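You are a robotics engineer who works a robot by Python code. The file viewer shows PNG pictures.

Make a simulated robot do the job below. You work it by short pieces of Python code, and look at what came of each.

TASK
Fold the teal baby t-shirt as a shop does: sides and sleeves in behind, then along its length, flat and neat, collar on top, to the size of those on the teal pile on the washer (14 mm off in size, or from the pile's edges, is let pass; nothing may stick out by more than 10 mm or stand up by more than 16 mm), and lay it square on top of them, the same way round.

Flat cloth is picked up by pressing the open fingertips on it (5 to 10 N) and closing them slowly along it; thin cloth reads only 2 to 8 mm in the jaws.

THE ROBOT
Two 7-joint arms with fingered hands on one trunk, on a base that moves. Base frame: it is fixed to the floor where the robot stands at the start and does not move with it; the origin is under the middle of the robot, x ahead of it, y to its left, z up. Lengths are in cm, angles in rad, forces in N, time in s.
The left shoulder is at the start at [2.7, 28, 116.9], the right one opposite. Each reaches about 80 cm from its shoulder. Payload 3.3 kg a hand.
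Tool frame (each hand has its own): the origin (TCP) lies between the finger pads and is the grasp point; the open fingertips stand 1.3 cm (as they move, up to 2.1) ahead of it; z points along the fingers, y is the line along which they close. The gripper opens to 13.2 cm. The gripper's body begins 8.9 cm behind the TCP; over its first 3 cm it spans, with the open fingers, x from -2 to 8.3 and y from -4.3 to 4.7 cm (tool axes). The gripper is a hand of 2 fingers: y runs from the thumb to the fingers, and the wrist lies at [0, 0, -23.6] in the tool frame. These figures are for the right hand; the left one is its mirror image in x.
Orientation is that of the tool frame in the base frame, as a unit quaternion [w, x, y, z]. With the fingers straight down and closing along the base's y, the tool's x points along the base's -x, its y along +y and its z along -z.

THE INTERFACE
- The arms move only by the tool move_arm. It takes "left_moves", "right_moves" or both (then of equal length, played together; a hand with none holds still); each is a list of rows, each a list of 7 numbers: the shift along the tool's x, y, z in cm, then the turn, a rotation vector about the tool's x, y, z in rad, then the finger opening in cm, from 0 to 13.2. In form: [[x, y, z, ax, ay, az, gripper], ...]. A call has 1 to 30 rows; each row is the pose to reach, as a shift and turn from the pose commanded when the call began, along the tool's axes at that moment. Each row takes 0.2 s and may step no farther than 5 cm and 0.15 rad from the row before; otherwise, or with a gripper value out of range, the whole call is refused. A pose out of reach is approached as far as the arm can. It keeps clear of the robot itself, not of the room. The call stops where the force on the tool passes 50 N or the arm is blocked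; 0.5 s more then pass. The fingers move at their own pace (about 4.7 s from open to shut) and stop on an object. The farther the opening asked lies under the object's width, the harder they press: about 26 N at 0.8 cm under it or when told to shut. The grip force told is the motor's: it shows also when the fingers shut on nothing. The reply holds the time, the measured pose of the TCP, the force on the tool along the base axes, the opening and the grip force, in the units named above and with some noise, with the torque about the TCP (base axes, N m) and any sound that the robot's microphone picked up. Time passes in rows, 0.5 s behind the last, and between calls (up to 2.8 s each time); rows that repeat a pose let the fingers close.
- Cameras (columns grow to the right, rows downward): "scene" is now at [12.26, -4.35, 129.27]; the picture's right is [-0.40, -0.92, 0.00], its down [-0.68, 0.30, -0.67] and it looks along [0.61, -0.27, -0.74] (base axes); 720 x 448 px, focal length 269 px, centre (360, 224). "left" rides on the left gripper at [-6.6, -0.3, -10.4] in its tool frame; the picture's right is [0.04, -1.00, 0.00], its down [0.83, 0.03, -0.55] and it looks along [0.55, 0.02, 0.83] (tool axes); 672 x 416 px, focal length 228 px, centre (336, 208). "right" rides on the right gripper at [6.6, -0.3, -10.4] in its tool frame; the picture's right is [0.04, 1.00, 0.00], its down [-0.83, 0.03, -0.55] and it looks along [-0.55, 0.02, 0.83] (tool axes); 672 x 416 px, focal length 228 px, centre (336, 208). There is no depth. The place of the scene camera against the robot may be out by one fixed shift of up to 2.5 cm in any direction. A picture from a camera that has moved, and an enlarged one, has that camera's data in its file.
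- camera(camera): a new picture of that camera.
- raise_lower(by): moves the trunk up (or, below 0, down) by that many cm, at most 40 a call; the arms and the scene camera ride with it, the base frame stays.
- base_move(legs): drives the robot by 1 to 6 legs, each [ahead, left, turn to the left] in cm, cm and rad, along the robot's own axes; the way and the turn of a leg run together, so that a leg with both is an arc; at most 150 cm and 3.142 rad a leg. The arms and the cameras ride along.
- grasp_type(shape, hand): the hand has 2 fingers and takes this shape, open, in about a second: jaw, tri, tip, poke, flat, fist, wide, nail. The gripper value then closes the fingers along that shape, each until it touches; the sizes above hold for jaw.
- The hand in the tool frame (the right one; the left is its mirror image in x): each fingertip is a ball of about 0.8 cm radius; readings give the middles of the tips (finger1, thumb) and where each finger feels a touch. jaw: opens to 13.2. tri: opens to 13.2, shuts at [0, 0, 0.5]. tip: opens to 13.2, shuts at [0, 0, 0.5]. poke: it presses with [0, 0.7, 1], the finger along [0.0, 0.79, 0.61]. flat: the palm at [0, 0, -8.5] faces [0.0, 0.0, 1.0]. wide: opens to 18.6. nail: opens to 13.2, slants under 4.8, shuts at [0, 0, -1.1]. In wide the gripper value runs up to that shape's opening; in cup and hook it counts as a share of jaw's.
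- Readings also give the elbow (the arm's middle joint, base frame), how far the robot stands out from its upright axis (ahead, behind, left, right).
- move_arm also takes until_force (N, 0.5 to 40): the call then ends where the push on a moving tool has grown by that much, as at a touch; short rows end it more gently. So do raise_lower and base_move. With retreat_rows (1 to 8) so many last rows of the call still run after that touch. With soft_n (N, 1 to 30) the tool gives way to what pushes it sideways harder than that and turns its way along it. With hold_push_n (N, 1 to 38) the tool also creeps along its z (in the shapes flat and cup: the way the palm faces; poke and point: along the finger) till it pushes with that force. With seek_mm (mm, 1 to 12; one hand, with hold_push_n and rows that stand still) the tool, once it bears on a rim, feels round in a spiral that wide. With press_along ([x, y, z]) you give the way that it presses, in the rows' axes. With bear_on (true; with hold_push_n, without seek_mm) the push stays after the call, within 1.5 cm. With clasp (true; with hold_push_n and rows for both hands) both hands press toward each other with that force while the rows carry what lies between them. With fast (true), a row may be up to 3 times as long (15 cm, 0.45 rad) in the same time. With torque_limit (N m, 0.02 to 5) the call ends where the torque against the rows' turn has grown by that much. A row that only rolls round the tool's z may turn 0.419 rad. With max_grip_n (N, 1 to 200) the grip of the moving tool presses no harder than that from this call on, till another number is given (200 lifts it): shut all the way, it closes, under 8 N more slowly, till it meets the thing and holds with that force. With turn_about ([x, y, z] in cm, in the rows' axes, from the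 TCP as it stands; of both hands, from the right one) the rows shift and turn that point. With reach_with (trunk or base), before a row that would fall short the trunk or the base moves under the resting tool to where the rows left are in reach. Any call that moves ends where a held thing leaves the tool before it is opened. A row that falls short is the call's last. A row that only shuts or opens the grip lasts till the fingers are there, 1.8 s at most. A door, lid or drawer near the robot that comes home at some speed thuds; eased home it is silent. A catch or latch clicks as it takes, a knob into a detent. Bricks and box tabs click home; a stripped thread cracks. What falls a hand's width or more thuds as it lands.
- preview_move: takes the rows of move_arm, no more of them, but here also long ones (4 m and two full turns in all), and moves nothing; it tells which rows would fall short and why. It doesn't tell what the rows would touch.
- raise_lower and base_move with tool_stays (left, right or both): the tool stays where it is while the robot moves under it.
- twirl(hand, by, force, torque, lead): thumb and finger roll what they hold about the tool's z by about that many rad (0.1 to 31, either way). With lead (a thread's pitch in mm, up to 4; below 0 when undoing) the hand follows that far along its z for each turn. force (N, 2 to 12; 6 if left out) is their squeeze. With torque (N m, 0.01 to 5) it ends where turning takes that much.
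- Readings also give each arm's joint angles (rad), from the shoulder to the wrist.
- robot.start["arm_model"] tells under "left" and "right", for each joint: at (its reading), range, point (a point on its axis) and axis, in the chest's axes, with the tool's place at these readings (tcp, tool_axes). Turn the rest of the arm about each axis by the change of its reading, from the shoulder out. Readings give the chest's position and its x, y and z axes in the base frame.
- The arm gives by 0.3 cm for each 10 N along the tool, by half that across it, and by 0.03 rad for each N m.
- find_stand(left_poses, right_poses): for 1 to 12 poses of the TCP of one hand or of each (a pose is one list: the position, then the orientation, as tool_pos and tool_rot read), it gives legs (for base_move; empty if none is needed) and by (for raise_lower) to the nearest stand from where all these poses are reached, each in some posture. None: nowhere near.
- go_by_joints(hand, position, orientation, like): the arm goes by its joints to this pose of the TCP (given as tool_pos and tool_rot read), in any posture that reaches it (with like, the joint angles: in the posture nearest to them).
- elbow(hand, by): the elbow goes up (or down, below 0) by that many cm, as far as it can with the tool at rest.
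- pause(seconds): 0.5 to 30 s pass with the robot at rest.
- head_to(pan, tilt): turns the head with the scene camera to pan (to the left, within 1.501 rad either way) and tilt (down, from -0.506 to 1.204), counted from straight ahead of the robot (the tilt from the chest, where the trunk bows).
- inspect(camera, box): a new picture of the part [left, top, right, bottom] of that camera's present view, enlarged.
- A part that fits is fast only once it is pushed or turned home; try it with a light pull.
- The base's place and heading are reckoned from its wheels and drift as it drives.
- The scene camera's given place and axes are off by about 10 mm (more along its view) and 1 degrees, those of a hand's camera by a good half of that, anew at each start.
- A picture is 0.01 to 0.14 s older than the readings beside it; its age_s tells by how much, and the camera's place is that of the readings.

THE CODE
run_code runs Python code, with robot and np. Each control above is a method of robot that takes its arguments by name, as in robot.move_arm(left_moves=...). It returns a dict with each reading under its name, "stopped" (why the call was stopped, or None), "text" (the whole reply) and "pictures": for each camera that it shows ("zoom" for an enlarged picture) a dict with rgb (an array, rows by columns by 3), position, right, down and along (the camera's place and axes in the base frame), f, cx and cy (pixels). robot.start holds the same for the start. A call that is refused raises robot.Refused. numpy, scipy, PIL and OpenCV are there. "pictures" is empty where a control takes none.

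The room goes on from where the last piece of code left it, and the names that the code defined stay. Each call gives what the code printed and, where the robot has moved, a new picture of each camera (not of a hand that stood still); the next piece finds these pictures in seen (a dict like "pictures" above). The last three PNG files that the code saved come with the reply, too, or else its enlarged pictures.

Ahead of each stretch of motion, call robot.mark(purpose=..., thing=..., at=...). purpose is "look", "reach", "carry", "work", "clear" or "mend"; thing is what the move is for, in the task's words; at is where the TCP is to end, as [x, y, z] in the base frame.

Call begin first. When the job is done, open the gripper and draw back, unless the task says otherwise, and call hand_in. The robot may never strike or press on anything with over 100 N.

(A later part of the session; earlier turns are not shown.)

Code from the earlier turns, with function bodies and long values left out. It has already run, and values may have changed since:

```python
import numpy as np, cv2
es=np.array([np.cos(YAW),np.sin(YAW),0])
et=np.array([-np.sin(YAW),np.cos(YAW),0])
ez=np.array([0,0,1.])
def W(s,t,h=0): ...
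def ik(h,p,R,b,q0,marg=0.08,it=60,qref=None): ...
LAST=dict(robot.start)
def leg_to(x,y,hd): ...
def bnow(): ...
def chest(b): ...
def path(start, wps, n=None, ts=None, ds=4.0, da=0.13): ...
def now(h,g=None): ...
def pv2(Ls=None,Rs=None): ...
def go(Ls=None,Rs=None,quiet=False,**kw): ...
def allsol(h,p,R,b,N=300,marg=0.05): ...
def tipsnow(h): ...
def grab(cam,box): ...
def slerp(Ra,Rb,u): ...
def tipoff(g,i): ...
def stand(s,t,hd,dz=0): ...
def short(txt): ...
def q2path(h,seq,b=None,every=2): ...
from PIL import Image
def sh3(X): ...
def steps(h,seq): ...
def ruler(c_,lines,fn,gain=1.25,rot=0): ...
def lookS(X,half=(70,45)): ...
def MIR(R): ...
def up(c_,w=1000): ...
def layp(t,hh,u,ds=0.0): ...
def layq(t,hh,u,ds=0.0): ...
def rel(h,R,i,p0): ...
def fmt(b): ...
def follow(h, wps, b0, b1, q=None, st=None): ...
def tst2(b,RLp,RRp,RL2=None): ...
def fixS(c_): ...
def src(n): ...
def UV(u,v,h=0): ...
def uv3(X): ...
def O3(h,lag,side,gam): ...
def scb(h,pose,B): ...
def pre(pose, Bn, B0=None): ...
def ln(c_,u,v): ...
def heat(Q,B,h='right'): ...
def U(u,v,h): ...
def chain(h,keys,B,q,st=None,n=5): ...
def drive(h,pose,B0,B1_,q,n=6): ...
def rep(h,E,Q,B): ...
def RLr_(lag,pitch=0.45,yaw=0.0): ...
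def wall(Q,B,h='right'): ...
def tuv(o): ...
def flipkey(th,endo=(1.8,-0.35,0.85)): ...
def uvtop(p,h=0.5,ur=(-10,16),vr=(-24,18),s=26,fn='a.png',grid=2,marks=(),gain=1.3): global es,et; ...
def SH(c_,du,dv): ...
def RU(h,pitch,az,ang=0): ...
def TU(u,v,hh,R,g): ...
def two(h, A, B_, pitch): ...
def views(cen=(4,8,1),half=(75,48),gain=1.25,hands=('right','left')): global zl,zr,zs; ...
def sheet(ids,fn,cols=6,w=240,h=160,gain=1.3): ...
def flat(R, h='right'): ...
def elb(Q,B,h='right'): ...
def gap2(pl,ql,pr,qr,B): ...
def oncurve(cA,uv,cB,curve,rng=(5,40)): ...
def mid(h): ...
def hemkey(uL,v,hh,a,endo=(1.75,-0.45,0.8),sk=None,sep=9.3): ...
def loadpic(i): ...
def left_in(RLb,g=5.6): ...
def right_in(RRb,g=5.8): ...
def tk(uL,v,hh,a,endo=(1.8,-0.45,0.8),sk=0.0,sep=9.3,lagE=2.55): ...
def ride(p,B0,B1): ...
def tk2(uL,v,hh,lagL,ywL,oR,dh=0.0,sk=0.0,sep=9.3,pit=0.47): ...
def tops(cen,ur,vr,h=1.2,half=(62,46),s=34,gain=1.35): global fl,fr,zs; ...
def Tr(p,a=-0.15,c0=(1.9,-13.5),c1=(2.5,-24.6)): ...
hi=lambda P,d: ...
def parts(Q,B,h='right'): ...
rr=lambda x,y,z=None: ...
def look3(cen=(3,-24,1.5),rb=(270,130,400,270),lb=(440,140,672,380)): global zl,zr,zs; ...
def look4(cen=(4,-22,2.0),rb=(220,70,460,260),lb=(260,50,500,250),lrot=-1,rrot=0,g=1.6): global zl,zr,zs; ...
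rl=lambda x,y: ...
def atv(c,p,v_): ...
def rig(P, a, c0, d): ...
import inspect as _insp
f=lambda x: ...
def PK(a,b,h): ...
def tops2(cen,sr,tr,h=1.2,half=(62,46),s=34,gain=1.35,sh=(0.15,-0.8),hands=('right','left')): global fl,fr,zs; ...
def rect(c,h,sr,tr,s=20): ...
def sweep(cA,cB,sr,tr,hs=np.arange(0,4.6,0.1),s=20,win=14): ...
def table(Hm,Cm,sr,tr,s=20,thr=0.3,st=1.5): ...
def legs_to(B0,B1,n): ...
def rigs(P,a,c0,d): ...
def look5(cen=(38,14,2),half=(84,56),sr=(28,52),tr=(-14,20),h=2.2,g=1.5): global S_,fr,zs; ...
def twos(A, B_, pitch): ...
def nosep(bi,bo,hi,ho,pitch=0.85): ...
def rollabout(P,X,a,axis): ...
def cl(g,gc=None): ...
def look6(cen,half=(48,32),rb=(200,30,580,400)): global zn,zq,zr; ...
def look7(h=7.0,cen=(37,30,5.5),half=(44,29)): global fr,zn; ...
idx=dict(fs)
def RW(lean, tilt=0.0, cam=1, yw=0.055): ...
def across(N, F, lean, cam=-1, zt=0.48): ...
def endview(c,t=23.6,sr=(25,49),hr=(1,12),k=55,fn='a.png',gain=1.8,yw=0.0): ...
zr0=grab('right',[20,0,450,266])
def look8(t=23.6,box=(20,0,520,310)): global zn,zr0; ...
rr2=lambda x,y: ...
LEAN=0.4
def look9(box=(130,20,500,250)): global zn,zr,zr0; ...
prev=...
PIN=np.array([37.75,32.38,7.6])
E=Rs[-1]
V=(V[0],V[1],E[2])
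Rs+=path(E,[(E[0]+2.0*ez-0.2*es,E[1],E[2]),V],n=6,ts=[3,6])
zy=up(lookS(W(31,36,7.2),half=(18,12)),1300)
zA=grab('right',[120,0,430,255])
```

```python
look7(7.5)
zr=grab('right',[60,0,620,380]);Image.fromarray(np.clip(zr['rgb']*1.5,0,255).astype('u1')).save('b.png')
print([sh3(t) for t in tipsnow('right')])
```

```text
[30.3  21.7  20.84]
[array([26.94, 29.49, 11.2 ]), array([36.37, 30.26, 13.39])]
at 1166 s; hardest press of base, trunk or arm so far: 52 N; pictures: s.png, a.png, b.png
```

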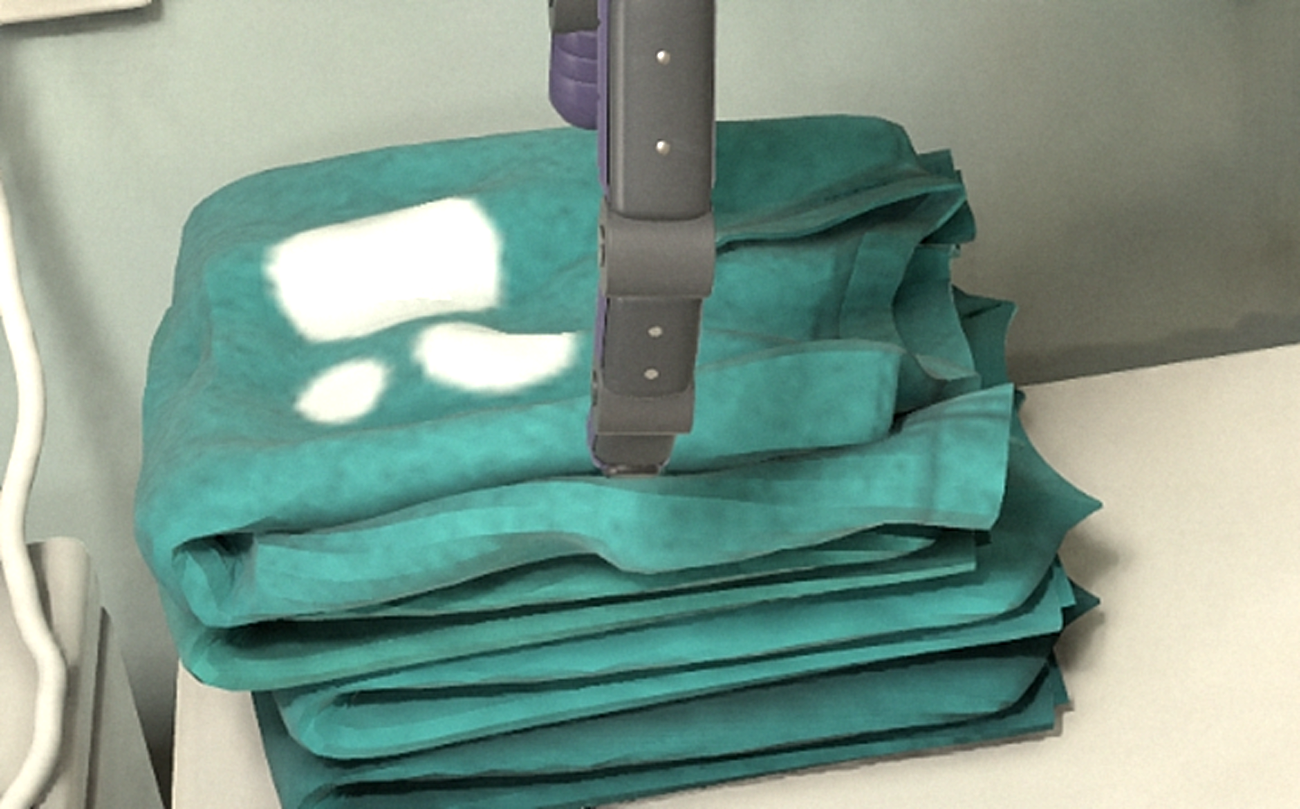

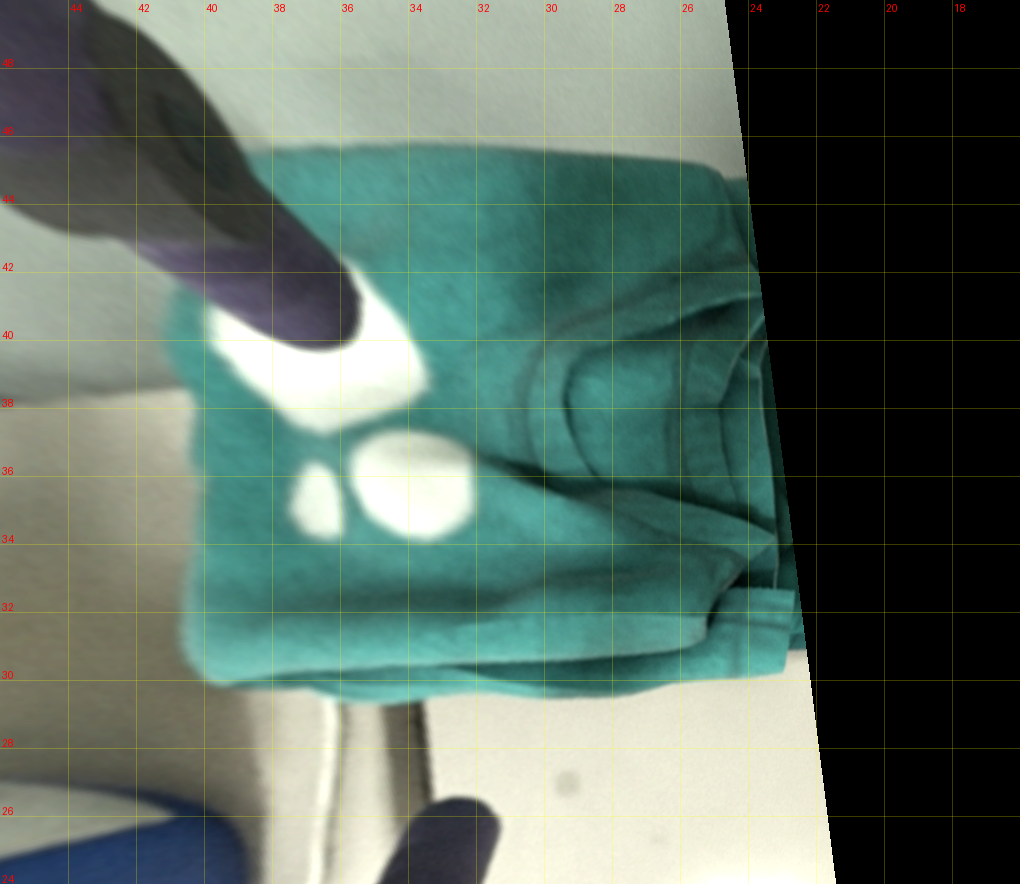

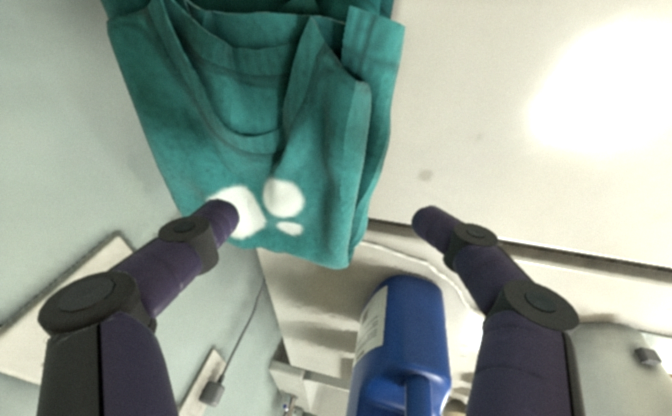

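```python
ks=sorted(idx.keys())
print([(k,idx[k]) for k in ks[-45:]])
rk=[k for k in ks[-70:] if 'zoom' in idx[k] or 'right' in idx[k]]
sheet(rk[-36:],'a.png',cols=6,w=260,h=170,gain=1.5)
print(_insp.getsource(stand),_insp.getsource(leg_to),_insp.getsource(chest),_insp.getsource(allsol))
```

```text
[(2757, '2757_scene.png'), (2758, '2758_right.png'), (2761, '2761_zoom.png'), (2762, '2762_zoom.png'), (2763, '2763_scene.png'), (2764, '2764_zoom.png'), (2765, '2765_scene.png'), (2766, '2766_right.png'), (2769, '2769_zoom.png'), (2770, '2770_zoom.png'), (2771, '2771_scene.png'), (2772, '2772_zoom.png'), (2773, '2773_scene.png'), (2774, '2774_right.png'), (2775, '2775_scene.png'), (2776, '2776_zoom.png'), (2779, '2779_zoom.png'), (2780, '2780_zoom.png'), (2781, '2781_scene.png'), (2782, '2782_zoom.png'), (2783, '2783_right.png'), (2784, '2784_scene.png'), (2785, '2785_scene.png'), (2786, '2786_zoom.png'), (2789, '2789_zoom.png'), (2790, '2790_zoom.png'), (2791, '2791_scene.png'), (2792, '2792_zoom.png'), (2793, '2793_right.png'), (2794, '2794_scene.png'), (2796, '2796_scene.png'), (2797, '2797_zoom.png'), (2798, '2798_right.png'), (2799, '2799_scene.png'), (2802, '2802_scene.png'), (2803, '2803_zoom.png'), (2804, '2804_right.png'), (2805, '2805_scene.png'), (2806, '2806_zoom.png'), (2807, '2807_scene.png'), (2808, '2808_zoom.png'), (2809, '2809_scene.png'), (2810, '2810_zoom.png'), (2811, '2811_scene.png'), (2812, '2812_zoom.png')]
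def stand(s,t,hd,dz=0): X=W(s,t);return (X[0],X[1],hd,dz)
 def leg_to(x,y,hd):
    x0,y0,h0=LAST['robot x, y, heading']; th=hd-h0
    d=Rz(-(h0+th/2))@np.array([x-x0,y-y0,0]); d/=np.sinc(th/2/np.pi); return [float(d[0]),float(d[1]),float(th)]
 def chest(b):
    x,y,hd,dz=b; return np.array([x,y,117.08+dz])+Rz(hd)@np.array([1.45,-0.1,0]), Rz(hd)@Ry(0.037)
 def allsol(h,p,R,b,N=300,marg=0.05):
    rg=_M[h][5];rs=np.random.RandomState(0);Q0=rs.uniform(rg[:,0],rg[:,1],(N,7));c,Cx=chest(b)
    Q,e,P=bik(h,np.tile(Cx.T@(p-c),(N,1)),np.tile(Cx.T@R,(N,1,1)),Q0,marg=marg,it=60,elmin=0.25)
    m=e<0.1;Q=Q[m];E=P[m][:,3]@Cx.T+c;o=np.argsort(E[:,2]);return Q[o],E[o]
at 1166 s; hardest press of base, trunk or arm so far: 52 N; pictures: a.png
```

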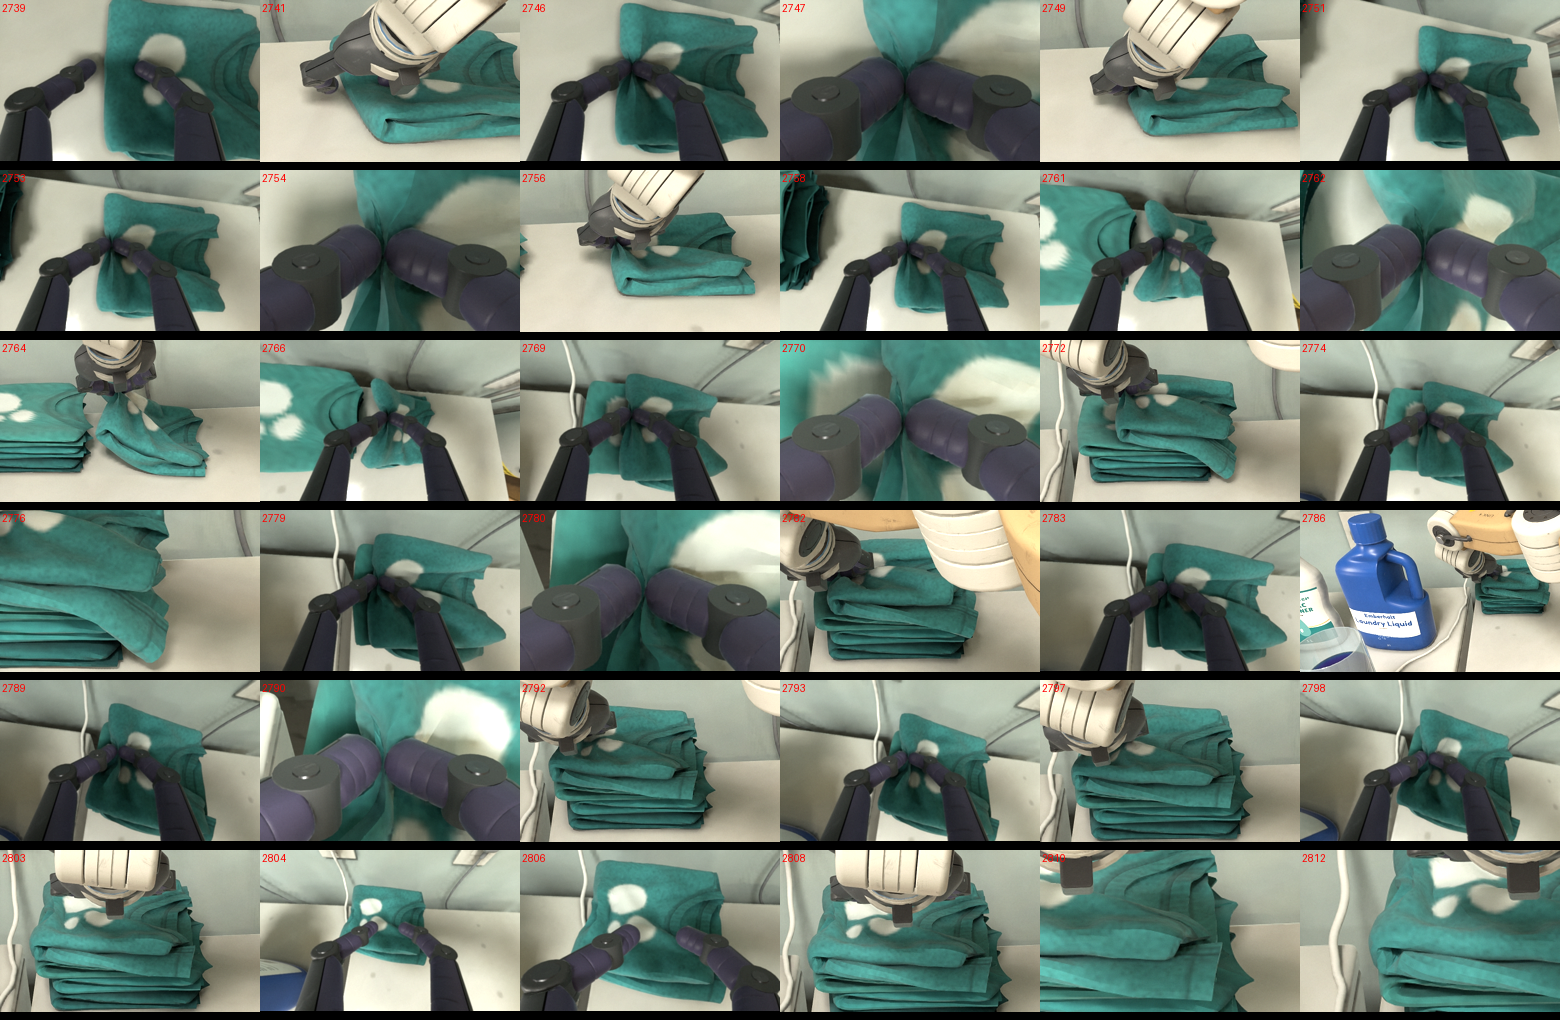

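```python
import os
idx={int(f.split('_')[0]):f for f in os.listdir('pics') if f.endswith('.png') and f.split('_')[0].isdigit()}
ks=sorted(idx);rk=[k for k in ks if k>2812 and ('zoom' in idx[k] or 'right' in idx[k])];print(len(rk))
sheet(rk[-42:],'a.png',cols=6,w=260,h=170,gain=1.5)
```

```text
33
at 1166 s; hardest press of base, trunk or arm so far: 52 N; pictures: a.png
```

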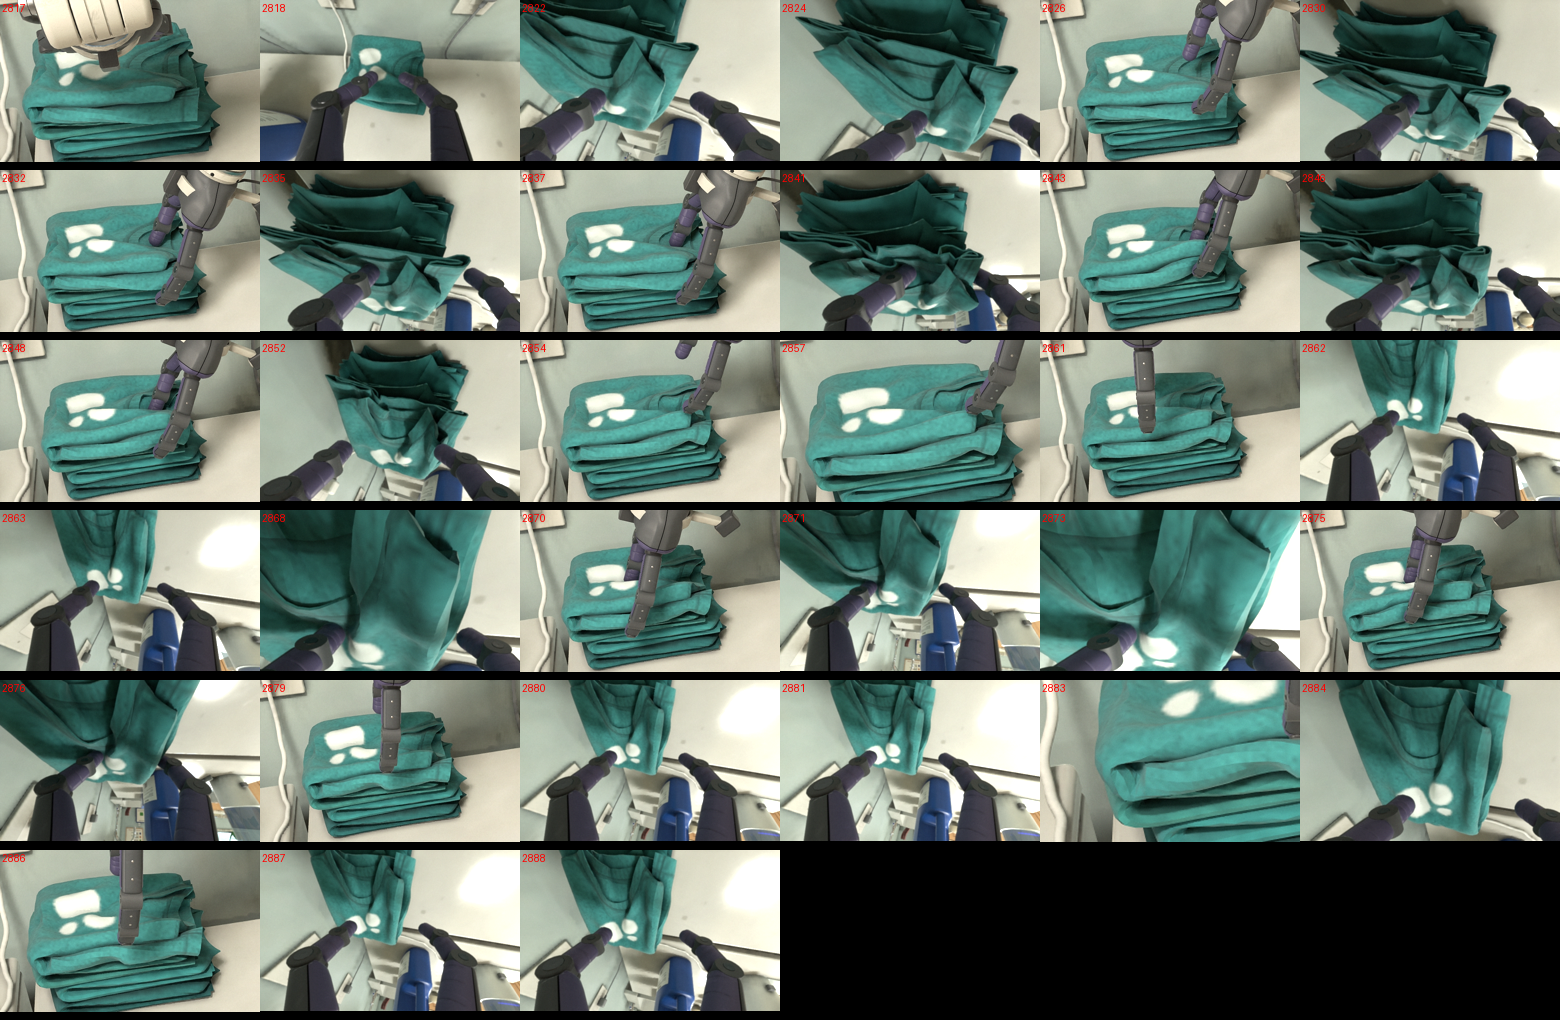

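```python
def show(k,fn,gain=1.9,rot=2,w=1300):
    im=np.array(Image.open('pics/'+idx[k]).convert('RGB'));im=np.rot90(im,rot)
    I=Image.fromarray(np.clip(im*gain,0,255).astype('u1'));I=I.resize((w,int(w*I.size[1]/I.size[0])),Image.BICUBIC);I.save(fn)
show(2846,'a.png');show(2852,'b.png');show(2824,'r.png')
```

```text
at 1166 s; hardest press of base, trunk or arm so far: 52 N; pictures: a.png, b.png, r.png
```

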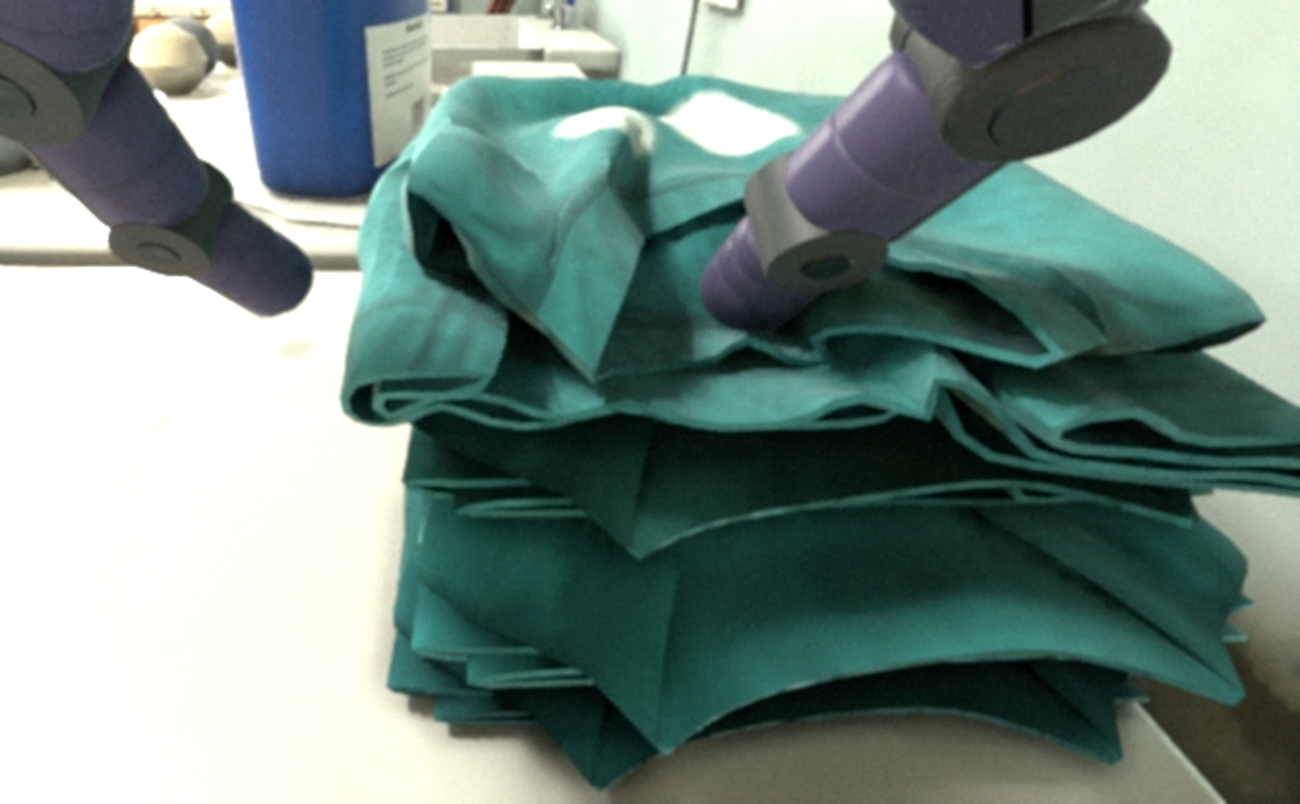

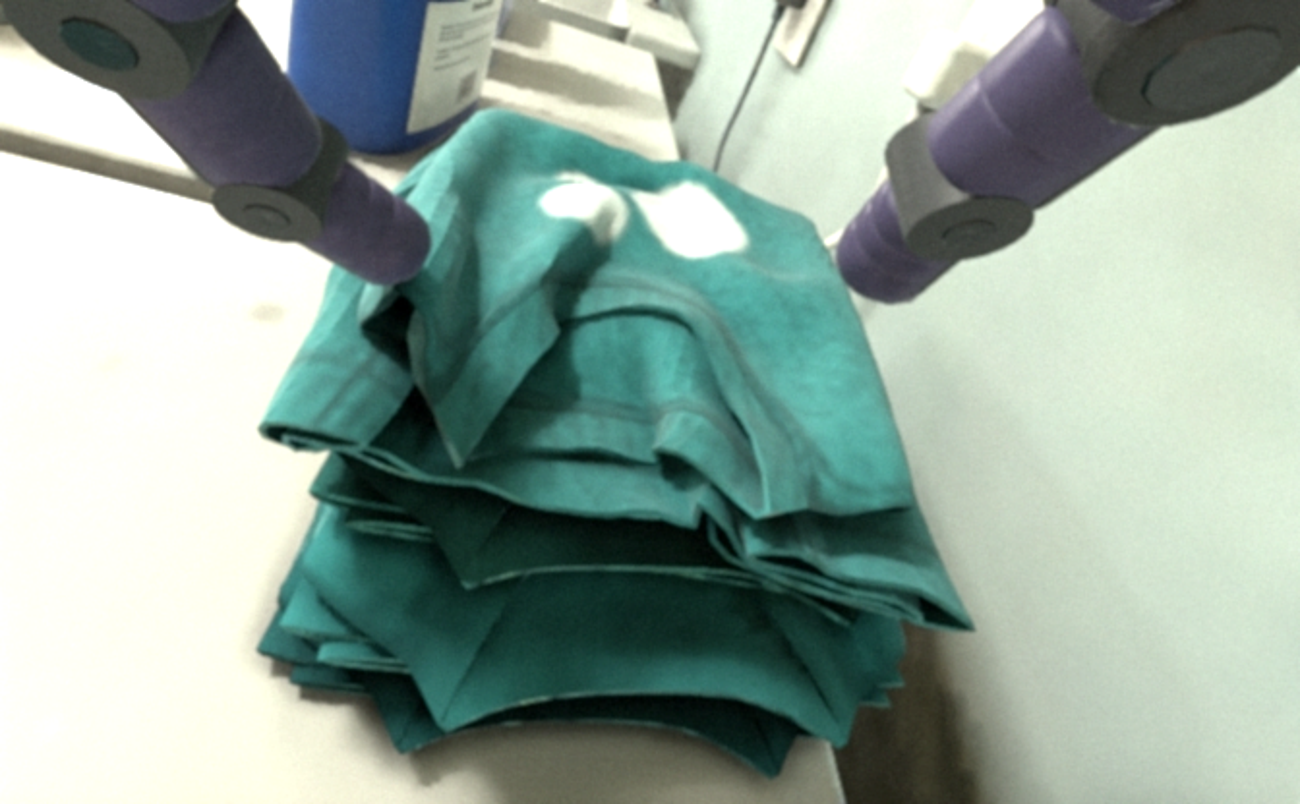

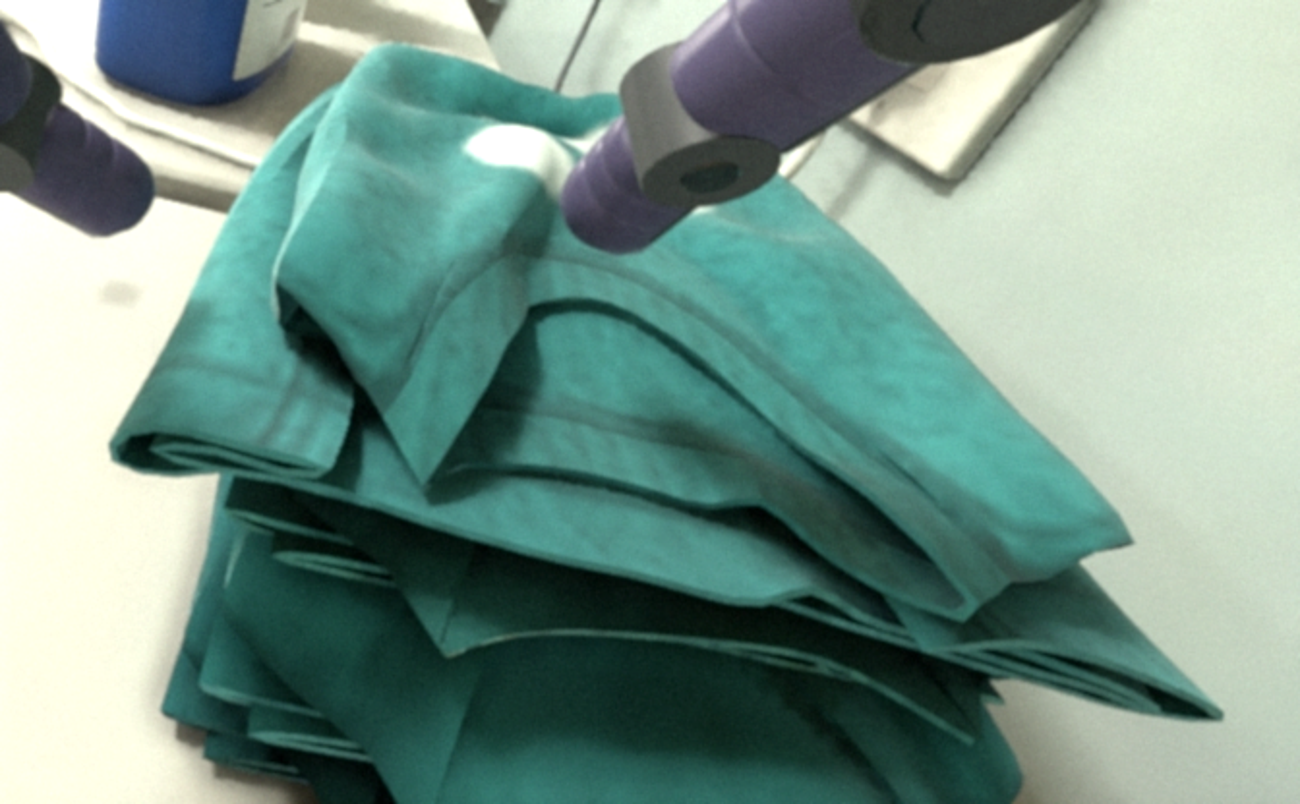

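```python
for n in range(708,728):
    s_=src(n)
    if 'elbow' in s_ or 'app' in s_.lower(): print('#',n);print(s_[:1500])
B=bnow();print(B,es,et,sh3(np.array(LAST['right_elbow'])) if 'right_elbow' in LAST else list(LAST.keys()))
q0=np.array(LAST['right_joint angles'])
for lean in (0.5,0.7,0.9):
  for tn in (25.5,27,28):
    K0=across((28.5,tn,7.1),(42.0,24.2,7.6),lean);K1=across((31.4,tn,7.25),(42.0,24.2,7.6),lean)
    E,Q=chain('right',[K0,K1],B,q0,st=now('right'),n=8)
    q,e,P=ik('right',K1[0],K1[1],B,Q[-1])
    print(lean,tn,E.max().round(2),Q[7].round(2),Q[-1].round(2),'elb',sh3(P[3]),'wr',sh3(P[5]),round(K0[2],1),'cam',sh3(K0[0]+K0[1]@np.array([6.6,0,-10.4])))
```

```text
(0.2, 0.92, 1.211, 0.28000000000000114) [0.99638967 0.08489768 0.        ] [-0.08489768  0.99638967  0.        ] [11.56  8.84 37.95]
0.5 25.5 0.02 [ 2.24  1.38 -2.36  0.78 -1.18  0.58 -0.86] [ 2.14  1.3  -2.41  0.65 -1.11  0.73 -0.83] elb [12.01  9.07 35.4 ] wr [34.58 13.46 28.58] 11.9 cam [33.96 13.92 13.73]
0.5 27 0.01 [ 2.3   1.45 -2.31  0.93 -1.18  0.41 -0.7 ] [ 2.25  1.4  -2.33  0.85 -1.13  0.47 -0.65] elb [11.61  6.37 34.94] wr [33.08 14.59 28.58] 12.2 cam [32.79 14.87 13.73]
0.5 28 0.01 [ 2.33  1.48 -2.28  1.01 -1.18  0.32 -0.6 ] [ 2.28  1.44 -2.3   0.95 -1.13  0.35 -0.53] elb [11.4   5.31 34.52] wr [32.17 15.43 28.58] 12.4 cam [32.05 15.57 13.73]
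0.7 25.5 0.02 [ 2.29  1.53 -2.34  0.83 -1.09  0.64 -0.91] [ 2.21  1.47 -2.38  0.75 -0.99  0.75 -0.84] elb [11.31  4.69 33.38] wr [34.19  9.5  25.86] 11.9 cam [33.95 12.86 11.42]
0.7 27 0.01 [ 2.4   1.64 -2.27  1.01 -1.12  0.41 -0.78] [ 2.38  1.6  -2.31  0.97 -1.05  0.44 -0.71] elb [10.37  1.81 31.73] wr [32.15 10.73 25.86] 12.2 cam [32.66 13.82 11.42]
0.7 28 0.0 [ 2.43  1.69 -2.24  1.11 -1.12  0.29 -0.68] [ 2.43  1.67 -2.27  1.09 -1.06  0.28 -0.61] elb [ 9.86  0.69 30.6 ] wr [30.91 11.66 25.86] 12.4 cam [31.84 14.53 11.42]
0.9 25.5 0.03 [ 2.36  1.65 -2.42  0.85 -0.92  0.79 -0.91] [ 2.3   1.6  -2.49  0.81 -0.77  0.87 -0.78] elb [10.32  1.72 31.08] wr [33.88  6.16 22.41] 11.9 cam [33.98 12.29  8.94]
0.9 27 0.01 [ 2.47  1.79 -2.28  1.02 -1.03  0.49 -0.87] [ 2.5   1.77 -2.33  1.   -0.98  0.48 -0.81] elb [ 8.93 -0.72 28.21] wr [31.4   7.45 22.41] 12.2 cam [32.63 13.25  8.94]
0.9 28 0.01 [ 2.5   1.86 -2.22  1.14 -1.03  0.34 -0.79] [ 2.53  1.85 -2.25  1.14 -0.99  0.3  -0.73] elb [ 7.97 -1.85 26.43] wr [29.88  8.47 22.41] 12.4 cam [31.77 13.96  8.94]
at 1166 s; hardest press of base, trunk or arm so far: 52 N; pictures: none, as the robot has not moved
```

```python
LEAN=0.65;PIN=np.array([42.9,23.9,7.6]);N0=np.array([28.7,26.5,7.1]);K0=across(N0,PIN,LEAN);R0=now('right')
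Kh=(K0[0]+2.6*ez-0.6*et,K0[1],K0[2])
Rs=path(R0,[(0.5*(R0[0]+Kh[0])+1.0*ez,slerp(R0[1],Kh[1],0.5),0.5*(R0[2]+Kh[2])+1.0),Kh],n=10,ts=[5,10])
ok=short(pv2(None,Rs+[K0]));print(ok,steps('right',Rs),K0[2],q2path('right',Rs)[-1].round(2));assert ok=='every row is in reach'
print([sh3(P[0]+P[1]@tipoff(P[2],1)).tolist() for P in Rs])
robot.mark(purpose='reach',thing='folded teal baby t-shirt (near side of the hem)',at=[float(x) for x in K0[0]])
r=go(None,Rs);print([sh3(t) for t in tipsnow('right')])
look8(box=(90,0,590,310));zr=up(zr0,1300);ruler(zr,[],'r.png',1.8,rot=2)
```

```text
every row is in reach (np.float64(0.93), np.float64(0.053)) 12.814722219551324 [ 2.3   1.53 -2.14  0.83 -1.27  0.44 -0.89]
[[37.14, 29.61, 13.38], [37.91, 28.94, 13.35], [38.68, 28.25, 13.28], [39.44, 27.55, 13.19], [40.2, 26.84, 13.06], [40.76, 26.13, 12.78], [41.31, 25.42, 12.31], [41.86, 24.71, 11.7], [42.4, 24.0, 10.98], [42.93, 23.29, 10.2]]
t=1168.6 stopped=None
L st=[-31.59  53.72] h=5.92 F=[1.4, 2.3, -1.2] w=0.00 g=2.9 q=[0.13, 0.46, -0.48, 2.4, -0.81, -0.75, 2.47] tips=[[0.03, 0.65, 0.55], [0.04, -0.72, 0.41]]
R st=[35.75 24.3 ] h=10.36 F=[-0.4, 0.2, 0.7] w=12.88 g=0.0 q=[2.3, 1.54, -2.08, 0.84, -1.31, 0.39, -0.91] tips=[[-0.04, 7.25, 0.45], [-0.02, -7.29, 0.5]]
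right joints allow a turn about the tool's z of: [3.84, -2.094]
hardest press of base, trunk or arm so far: 52 N
stops so far: 3
[array([28.69, 25.9 ,  9.78]), array([42.99, 23.29, 10.23])]
[33.67 13.7  14.28]
at 1169 s; hardest press of base, trunk or arm so far: 52 N; pictures: scene, right, a.png, s.png, r.png
```

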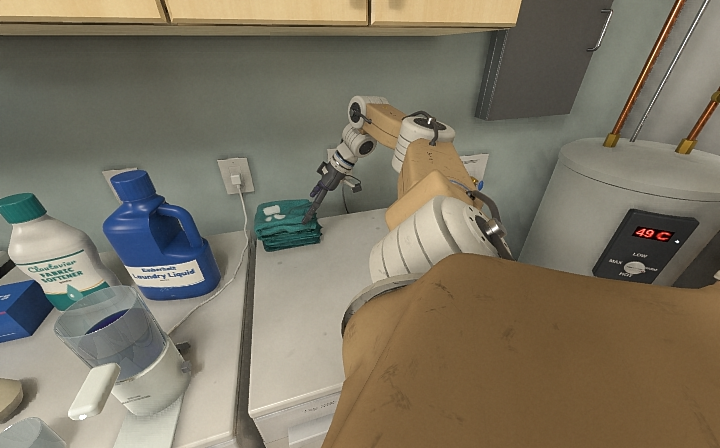

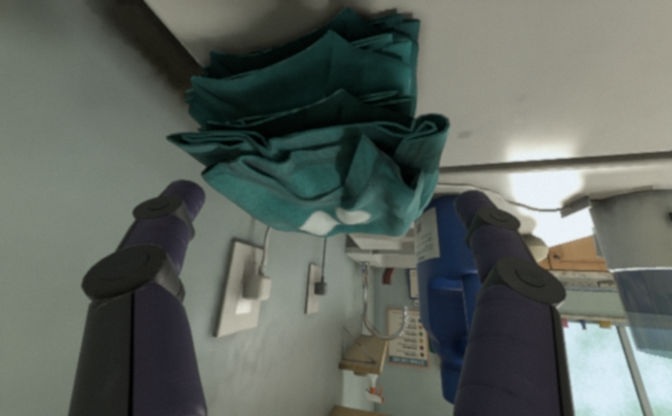

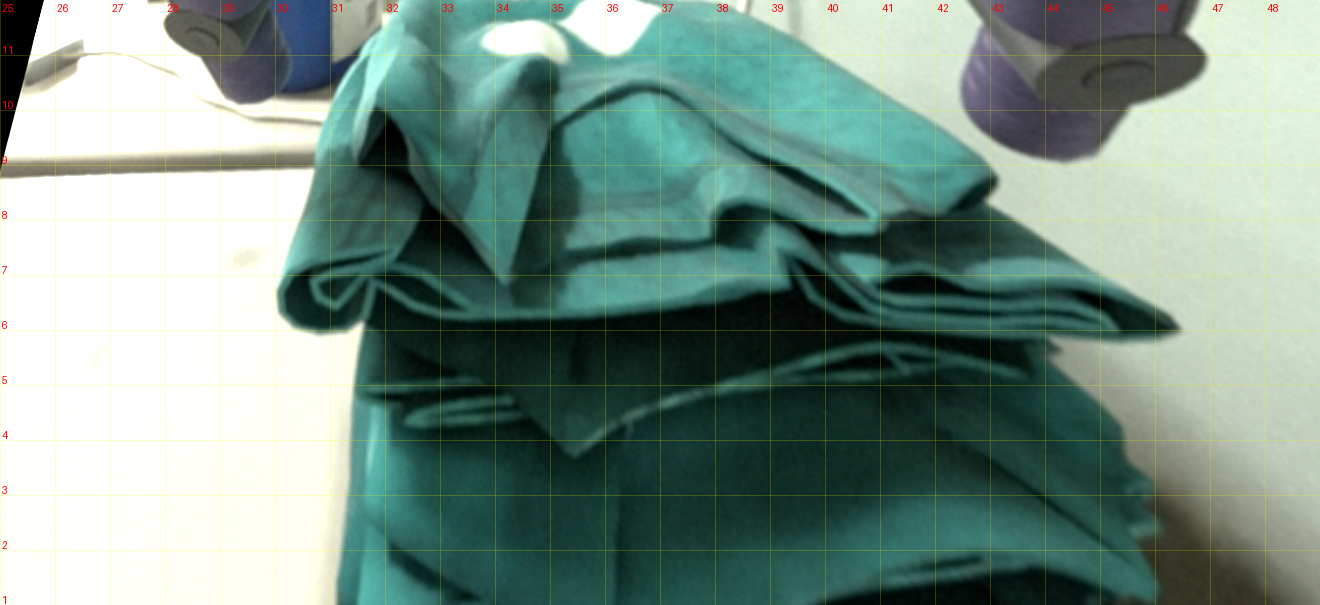

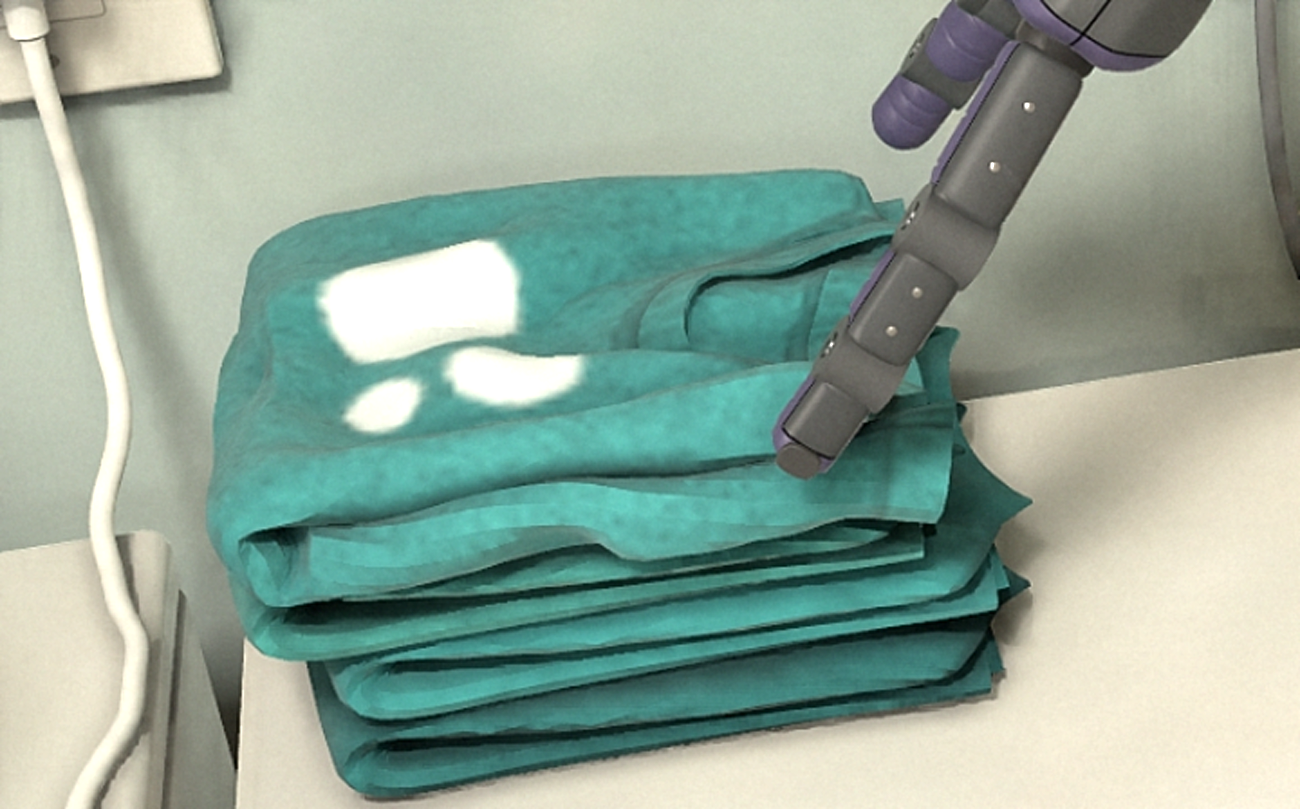

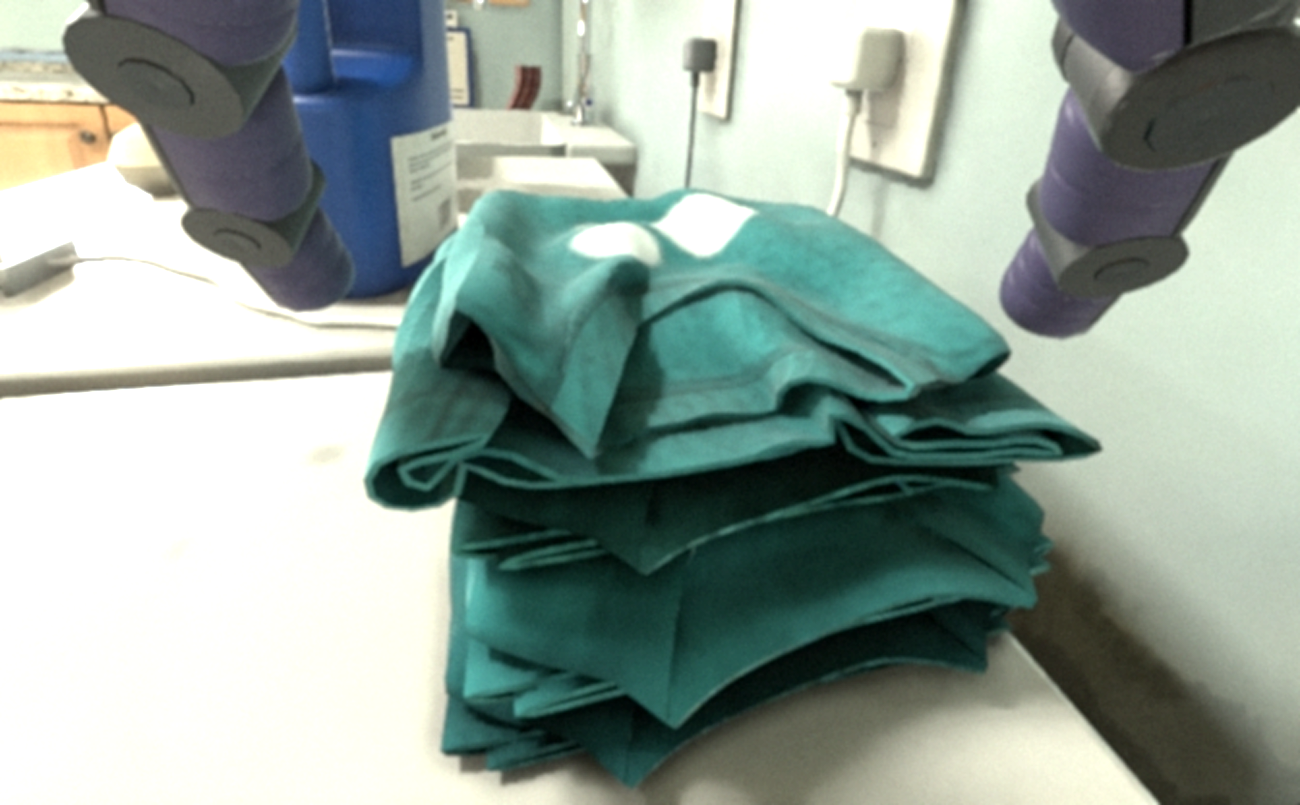

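```python
PIN=np.array([42.65,23.85,7.6]);N0=np.array([28.45,27.3,6.45]);K0=across(N0,PIN,LEAN);R0=now('right');print(K0[2])
g0=K0[2]
Rs=path(R0,[(K0[0]+1.5*ez-0.25*et,K0[1],g0),(K0[0]+0.5*ez,K0[1],g0)],n=5,ts=[2.5,5])
ok=short(pv2(None,Rs+[K0]));print(ok);assert ok=='every row is in reach'
r=go(None,Rs,quiet=True);print(r['right_ft_force'],[sh3(t) for t in tipsnow('right')])
r=go(None,[across(N0,(PIN[0],PIN[1],h_),LEAN)[:2]+(g0,) for h_ in (7.85,7.7,7.55,7.4,7.25,7.1,6.95,6.8)],until_force=1.5);print([sh3(t) for t in tipsnow('right')])
look8(box=(60,0,580,322));zr=up(zr0,1300);ruler(zr,[],'r.png',1.8,rot=2)
```

```text
13.028274113960354
every row is in reach
[-0.1, 0.0, 0.6] [array([28.43, 27.19,  6.86]), array([42.61, 23.87,  7.96])]
t=1172.2 stopped=stopped in row 8 (right hand): the force on the tool changed by as much as was asked; the commanded pose now lies on the row's line, as far along as the tool got
L st=[-31.61  53.74] h=5.91 F=[1.5, 2.3, -1.5] w=0.00 g=2.5 q=[0.13, 0.46, -0.48, 2.4, -0.81, -0.75, 2.47] tips=[[0.03, 0.65, 0.55], [0.04, -0.72, 0.41]]
R st=[35.45 25.34] h=7.19 F=[-0.8, 0.0, 1.8] w=13.07 g=0.1 q=[2.26, 1.64, -2.12, 1.06, -1.13, 0.33, -0.71] tips=[[0.06, 7.32, 0.5], [0.01, -7.35, 0.56]]
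right joints allow a turn about the tool's z of: [3.665, -2.269]
hardest press of base, trunk or arm so far: 52 N
stops so far: 3
stopped in row 8 (right hand): the force on the tool changed by as much as was asked; the commanded pose now lies on the row's line, as far along as the tool got
[array([28.43, 27.35,  6.45]), array([42.67, 23.88,  7.05])]
[32.67 14.88 11.04]
at 1172 s; hardest press of base, trunk or arm so far: 52 N; pictures: scene, right, a.png, s.png, r.png
```

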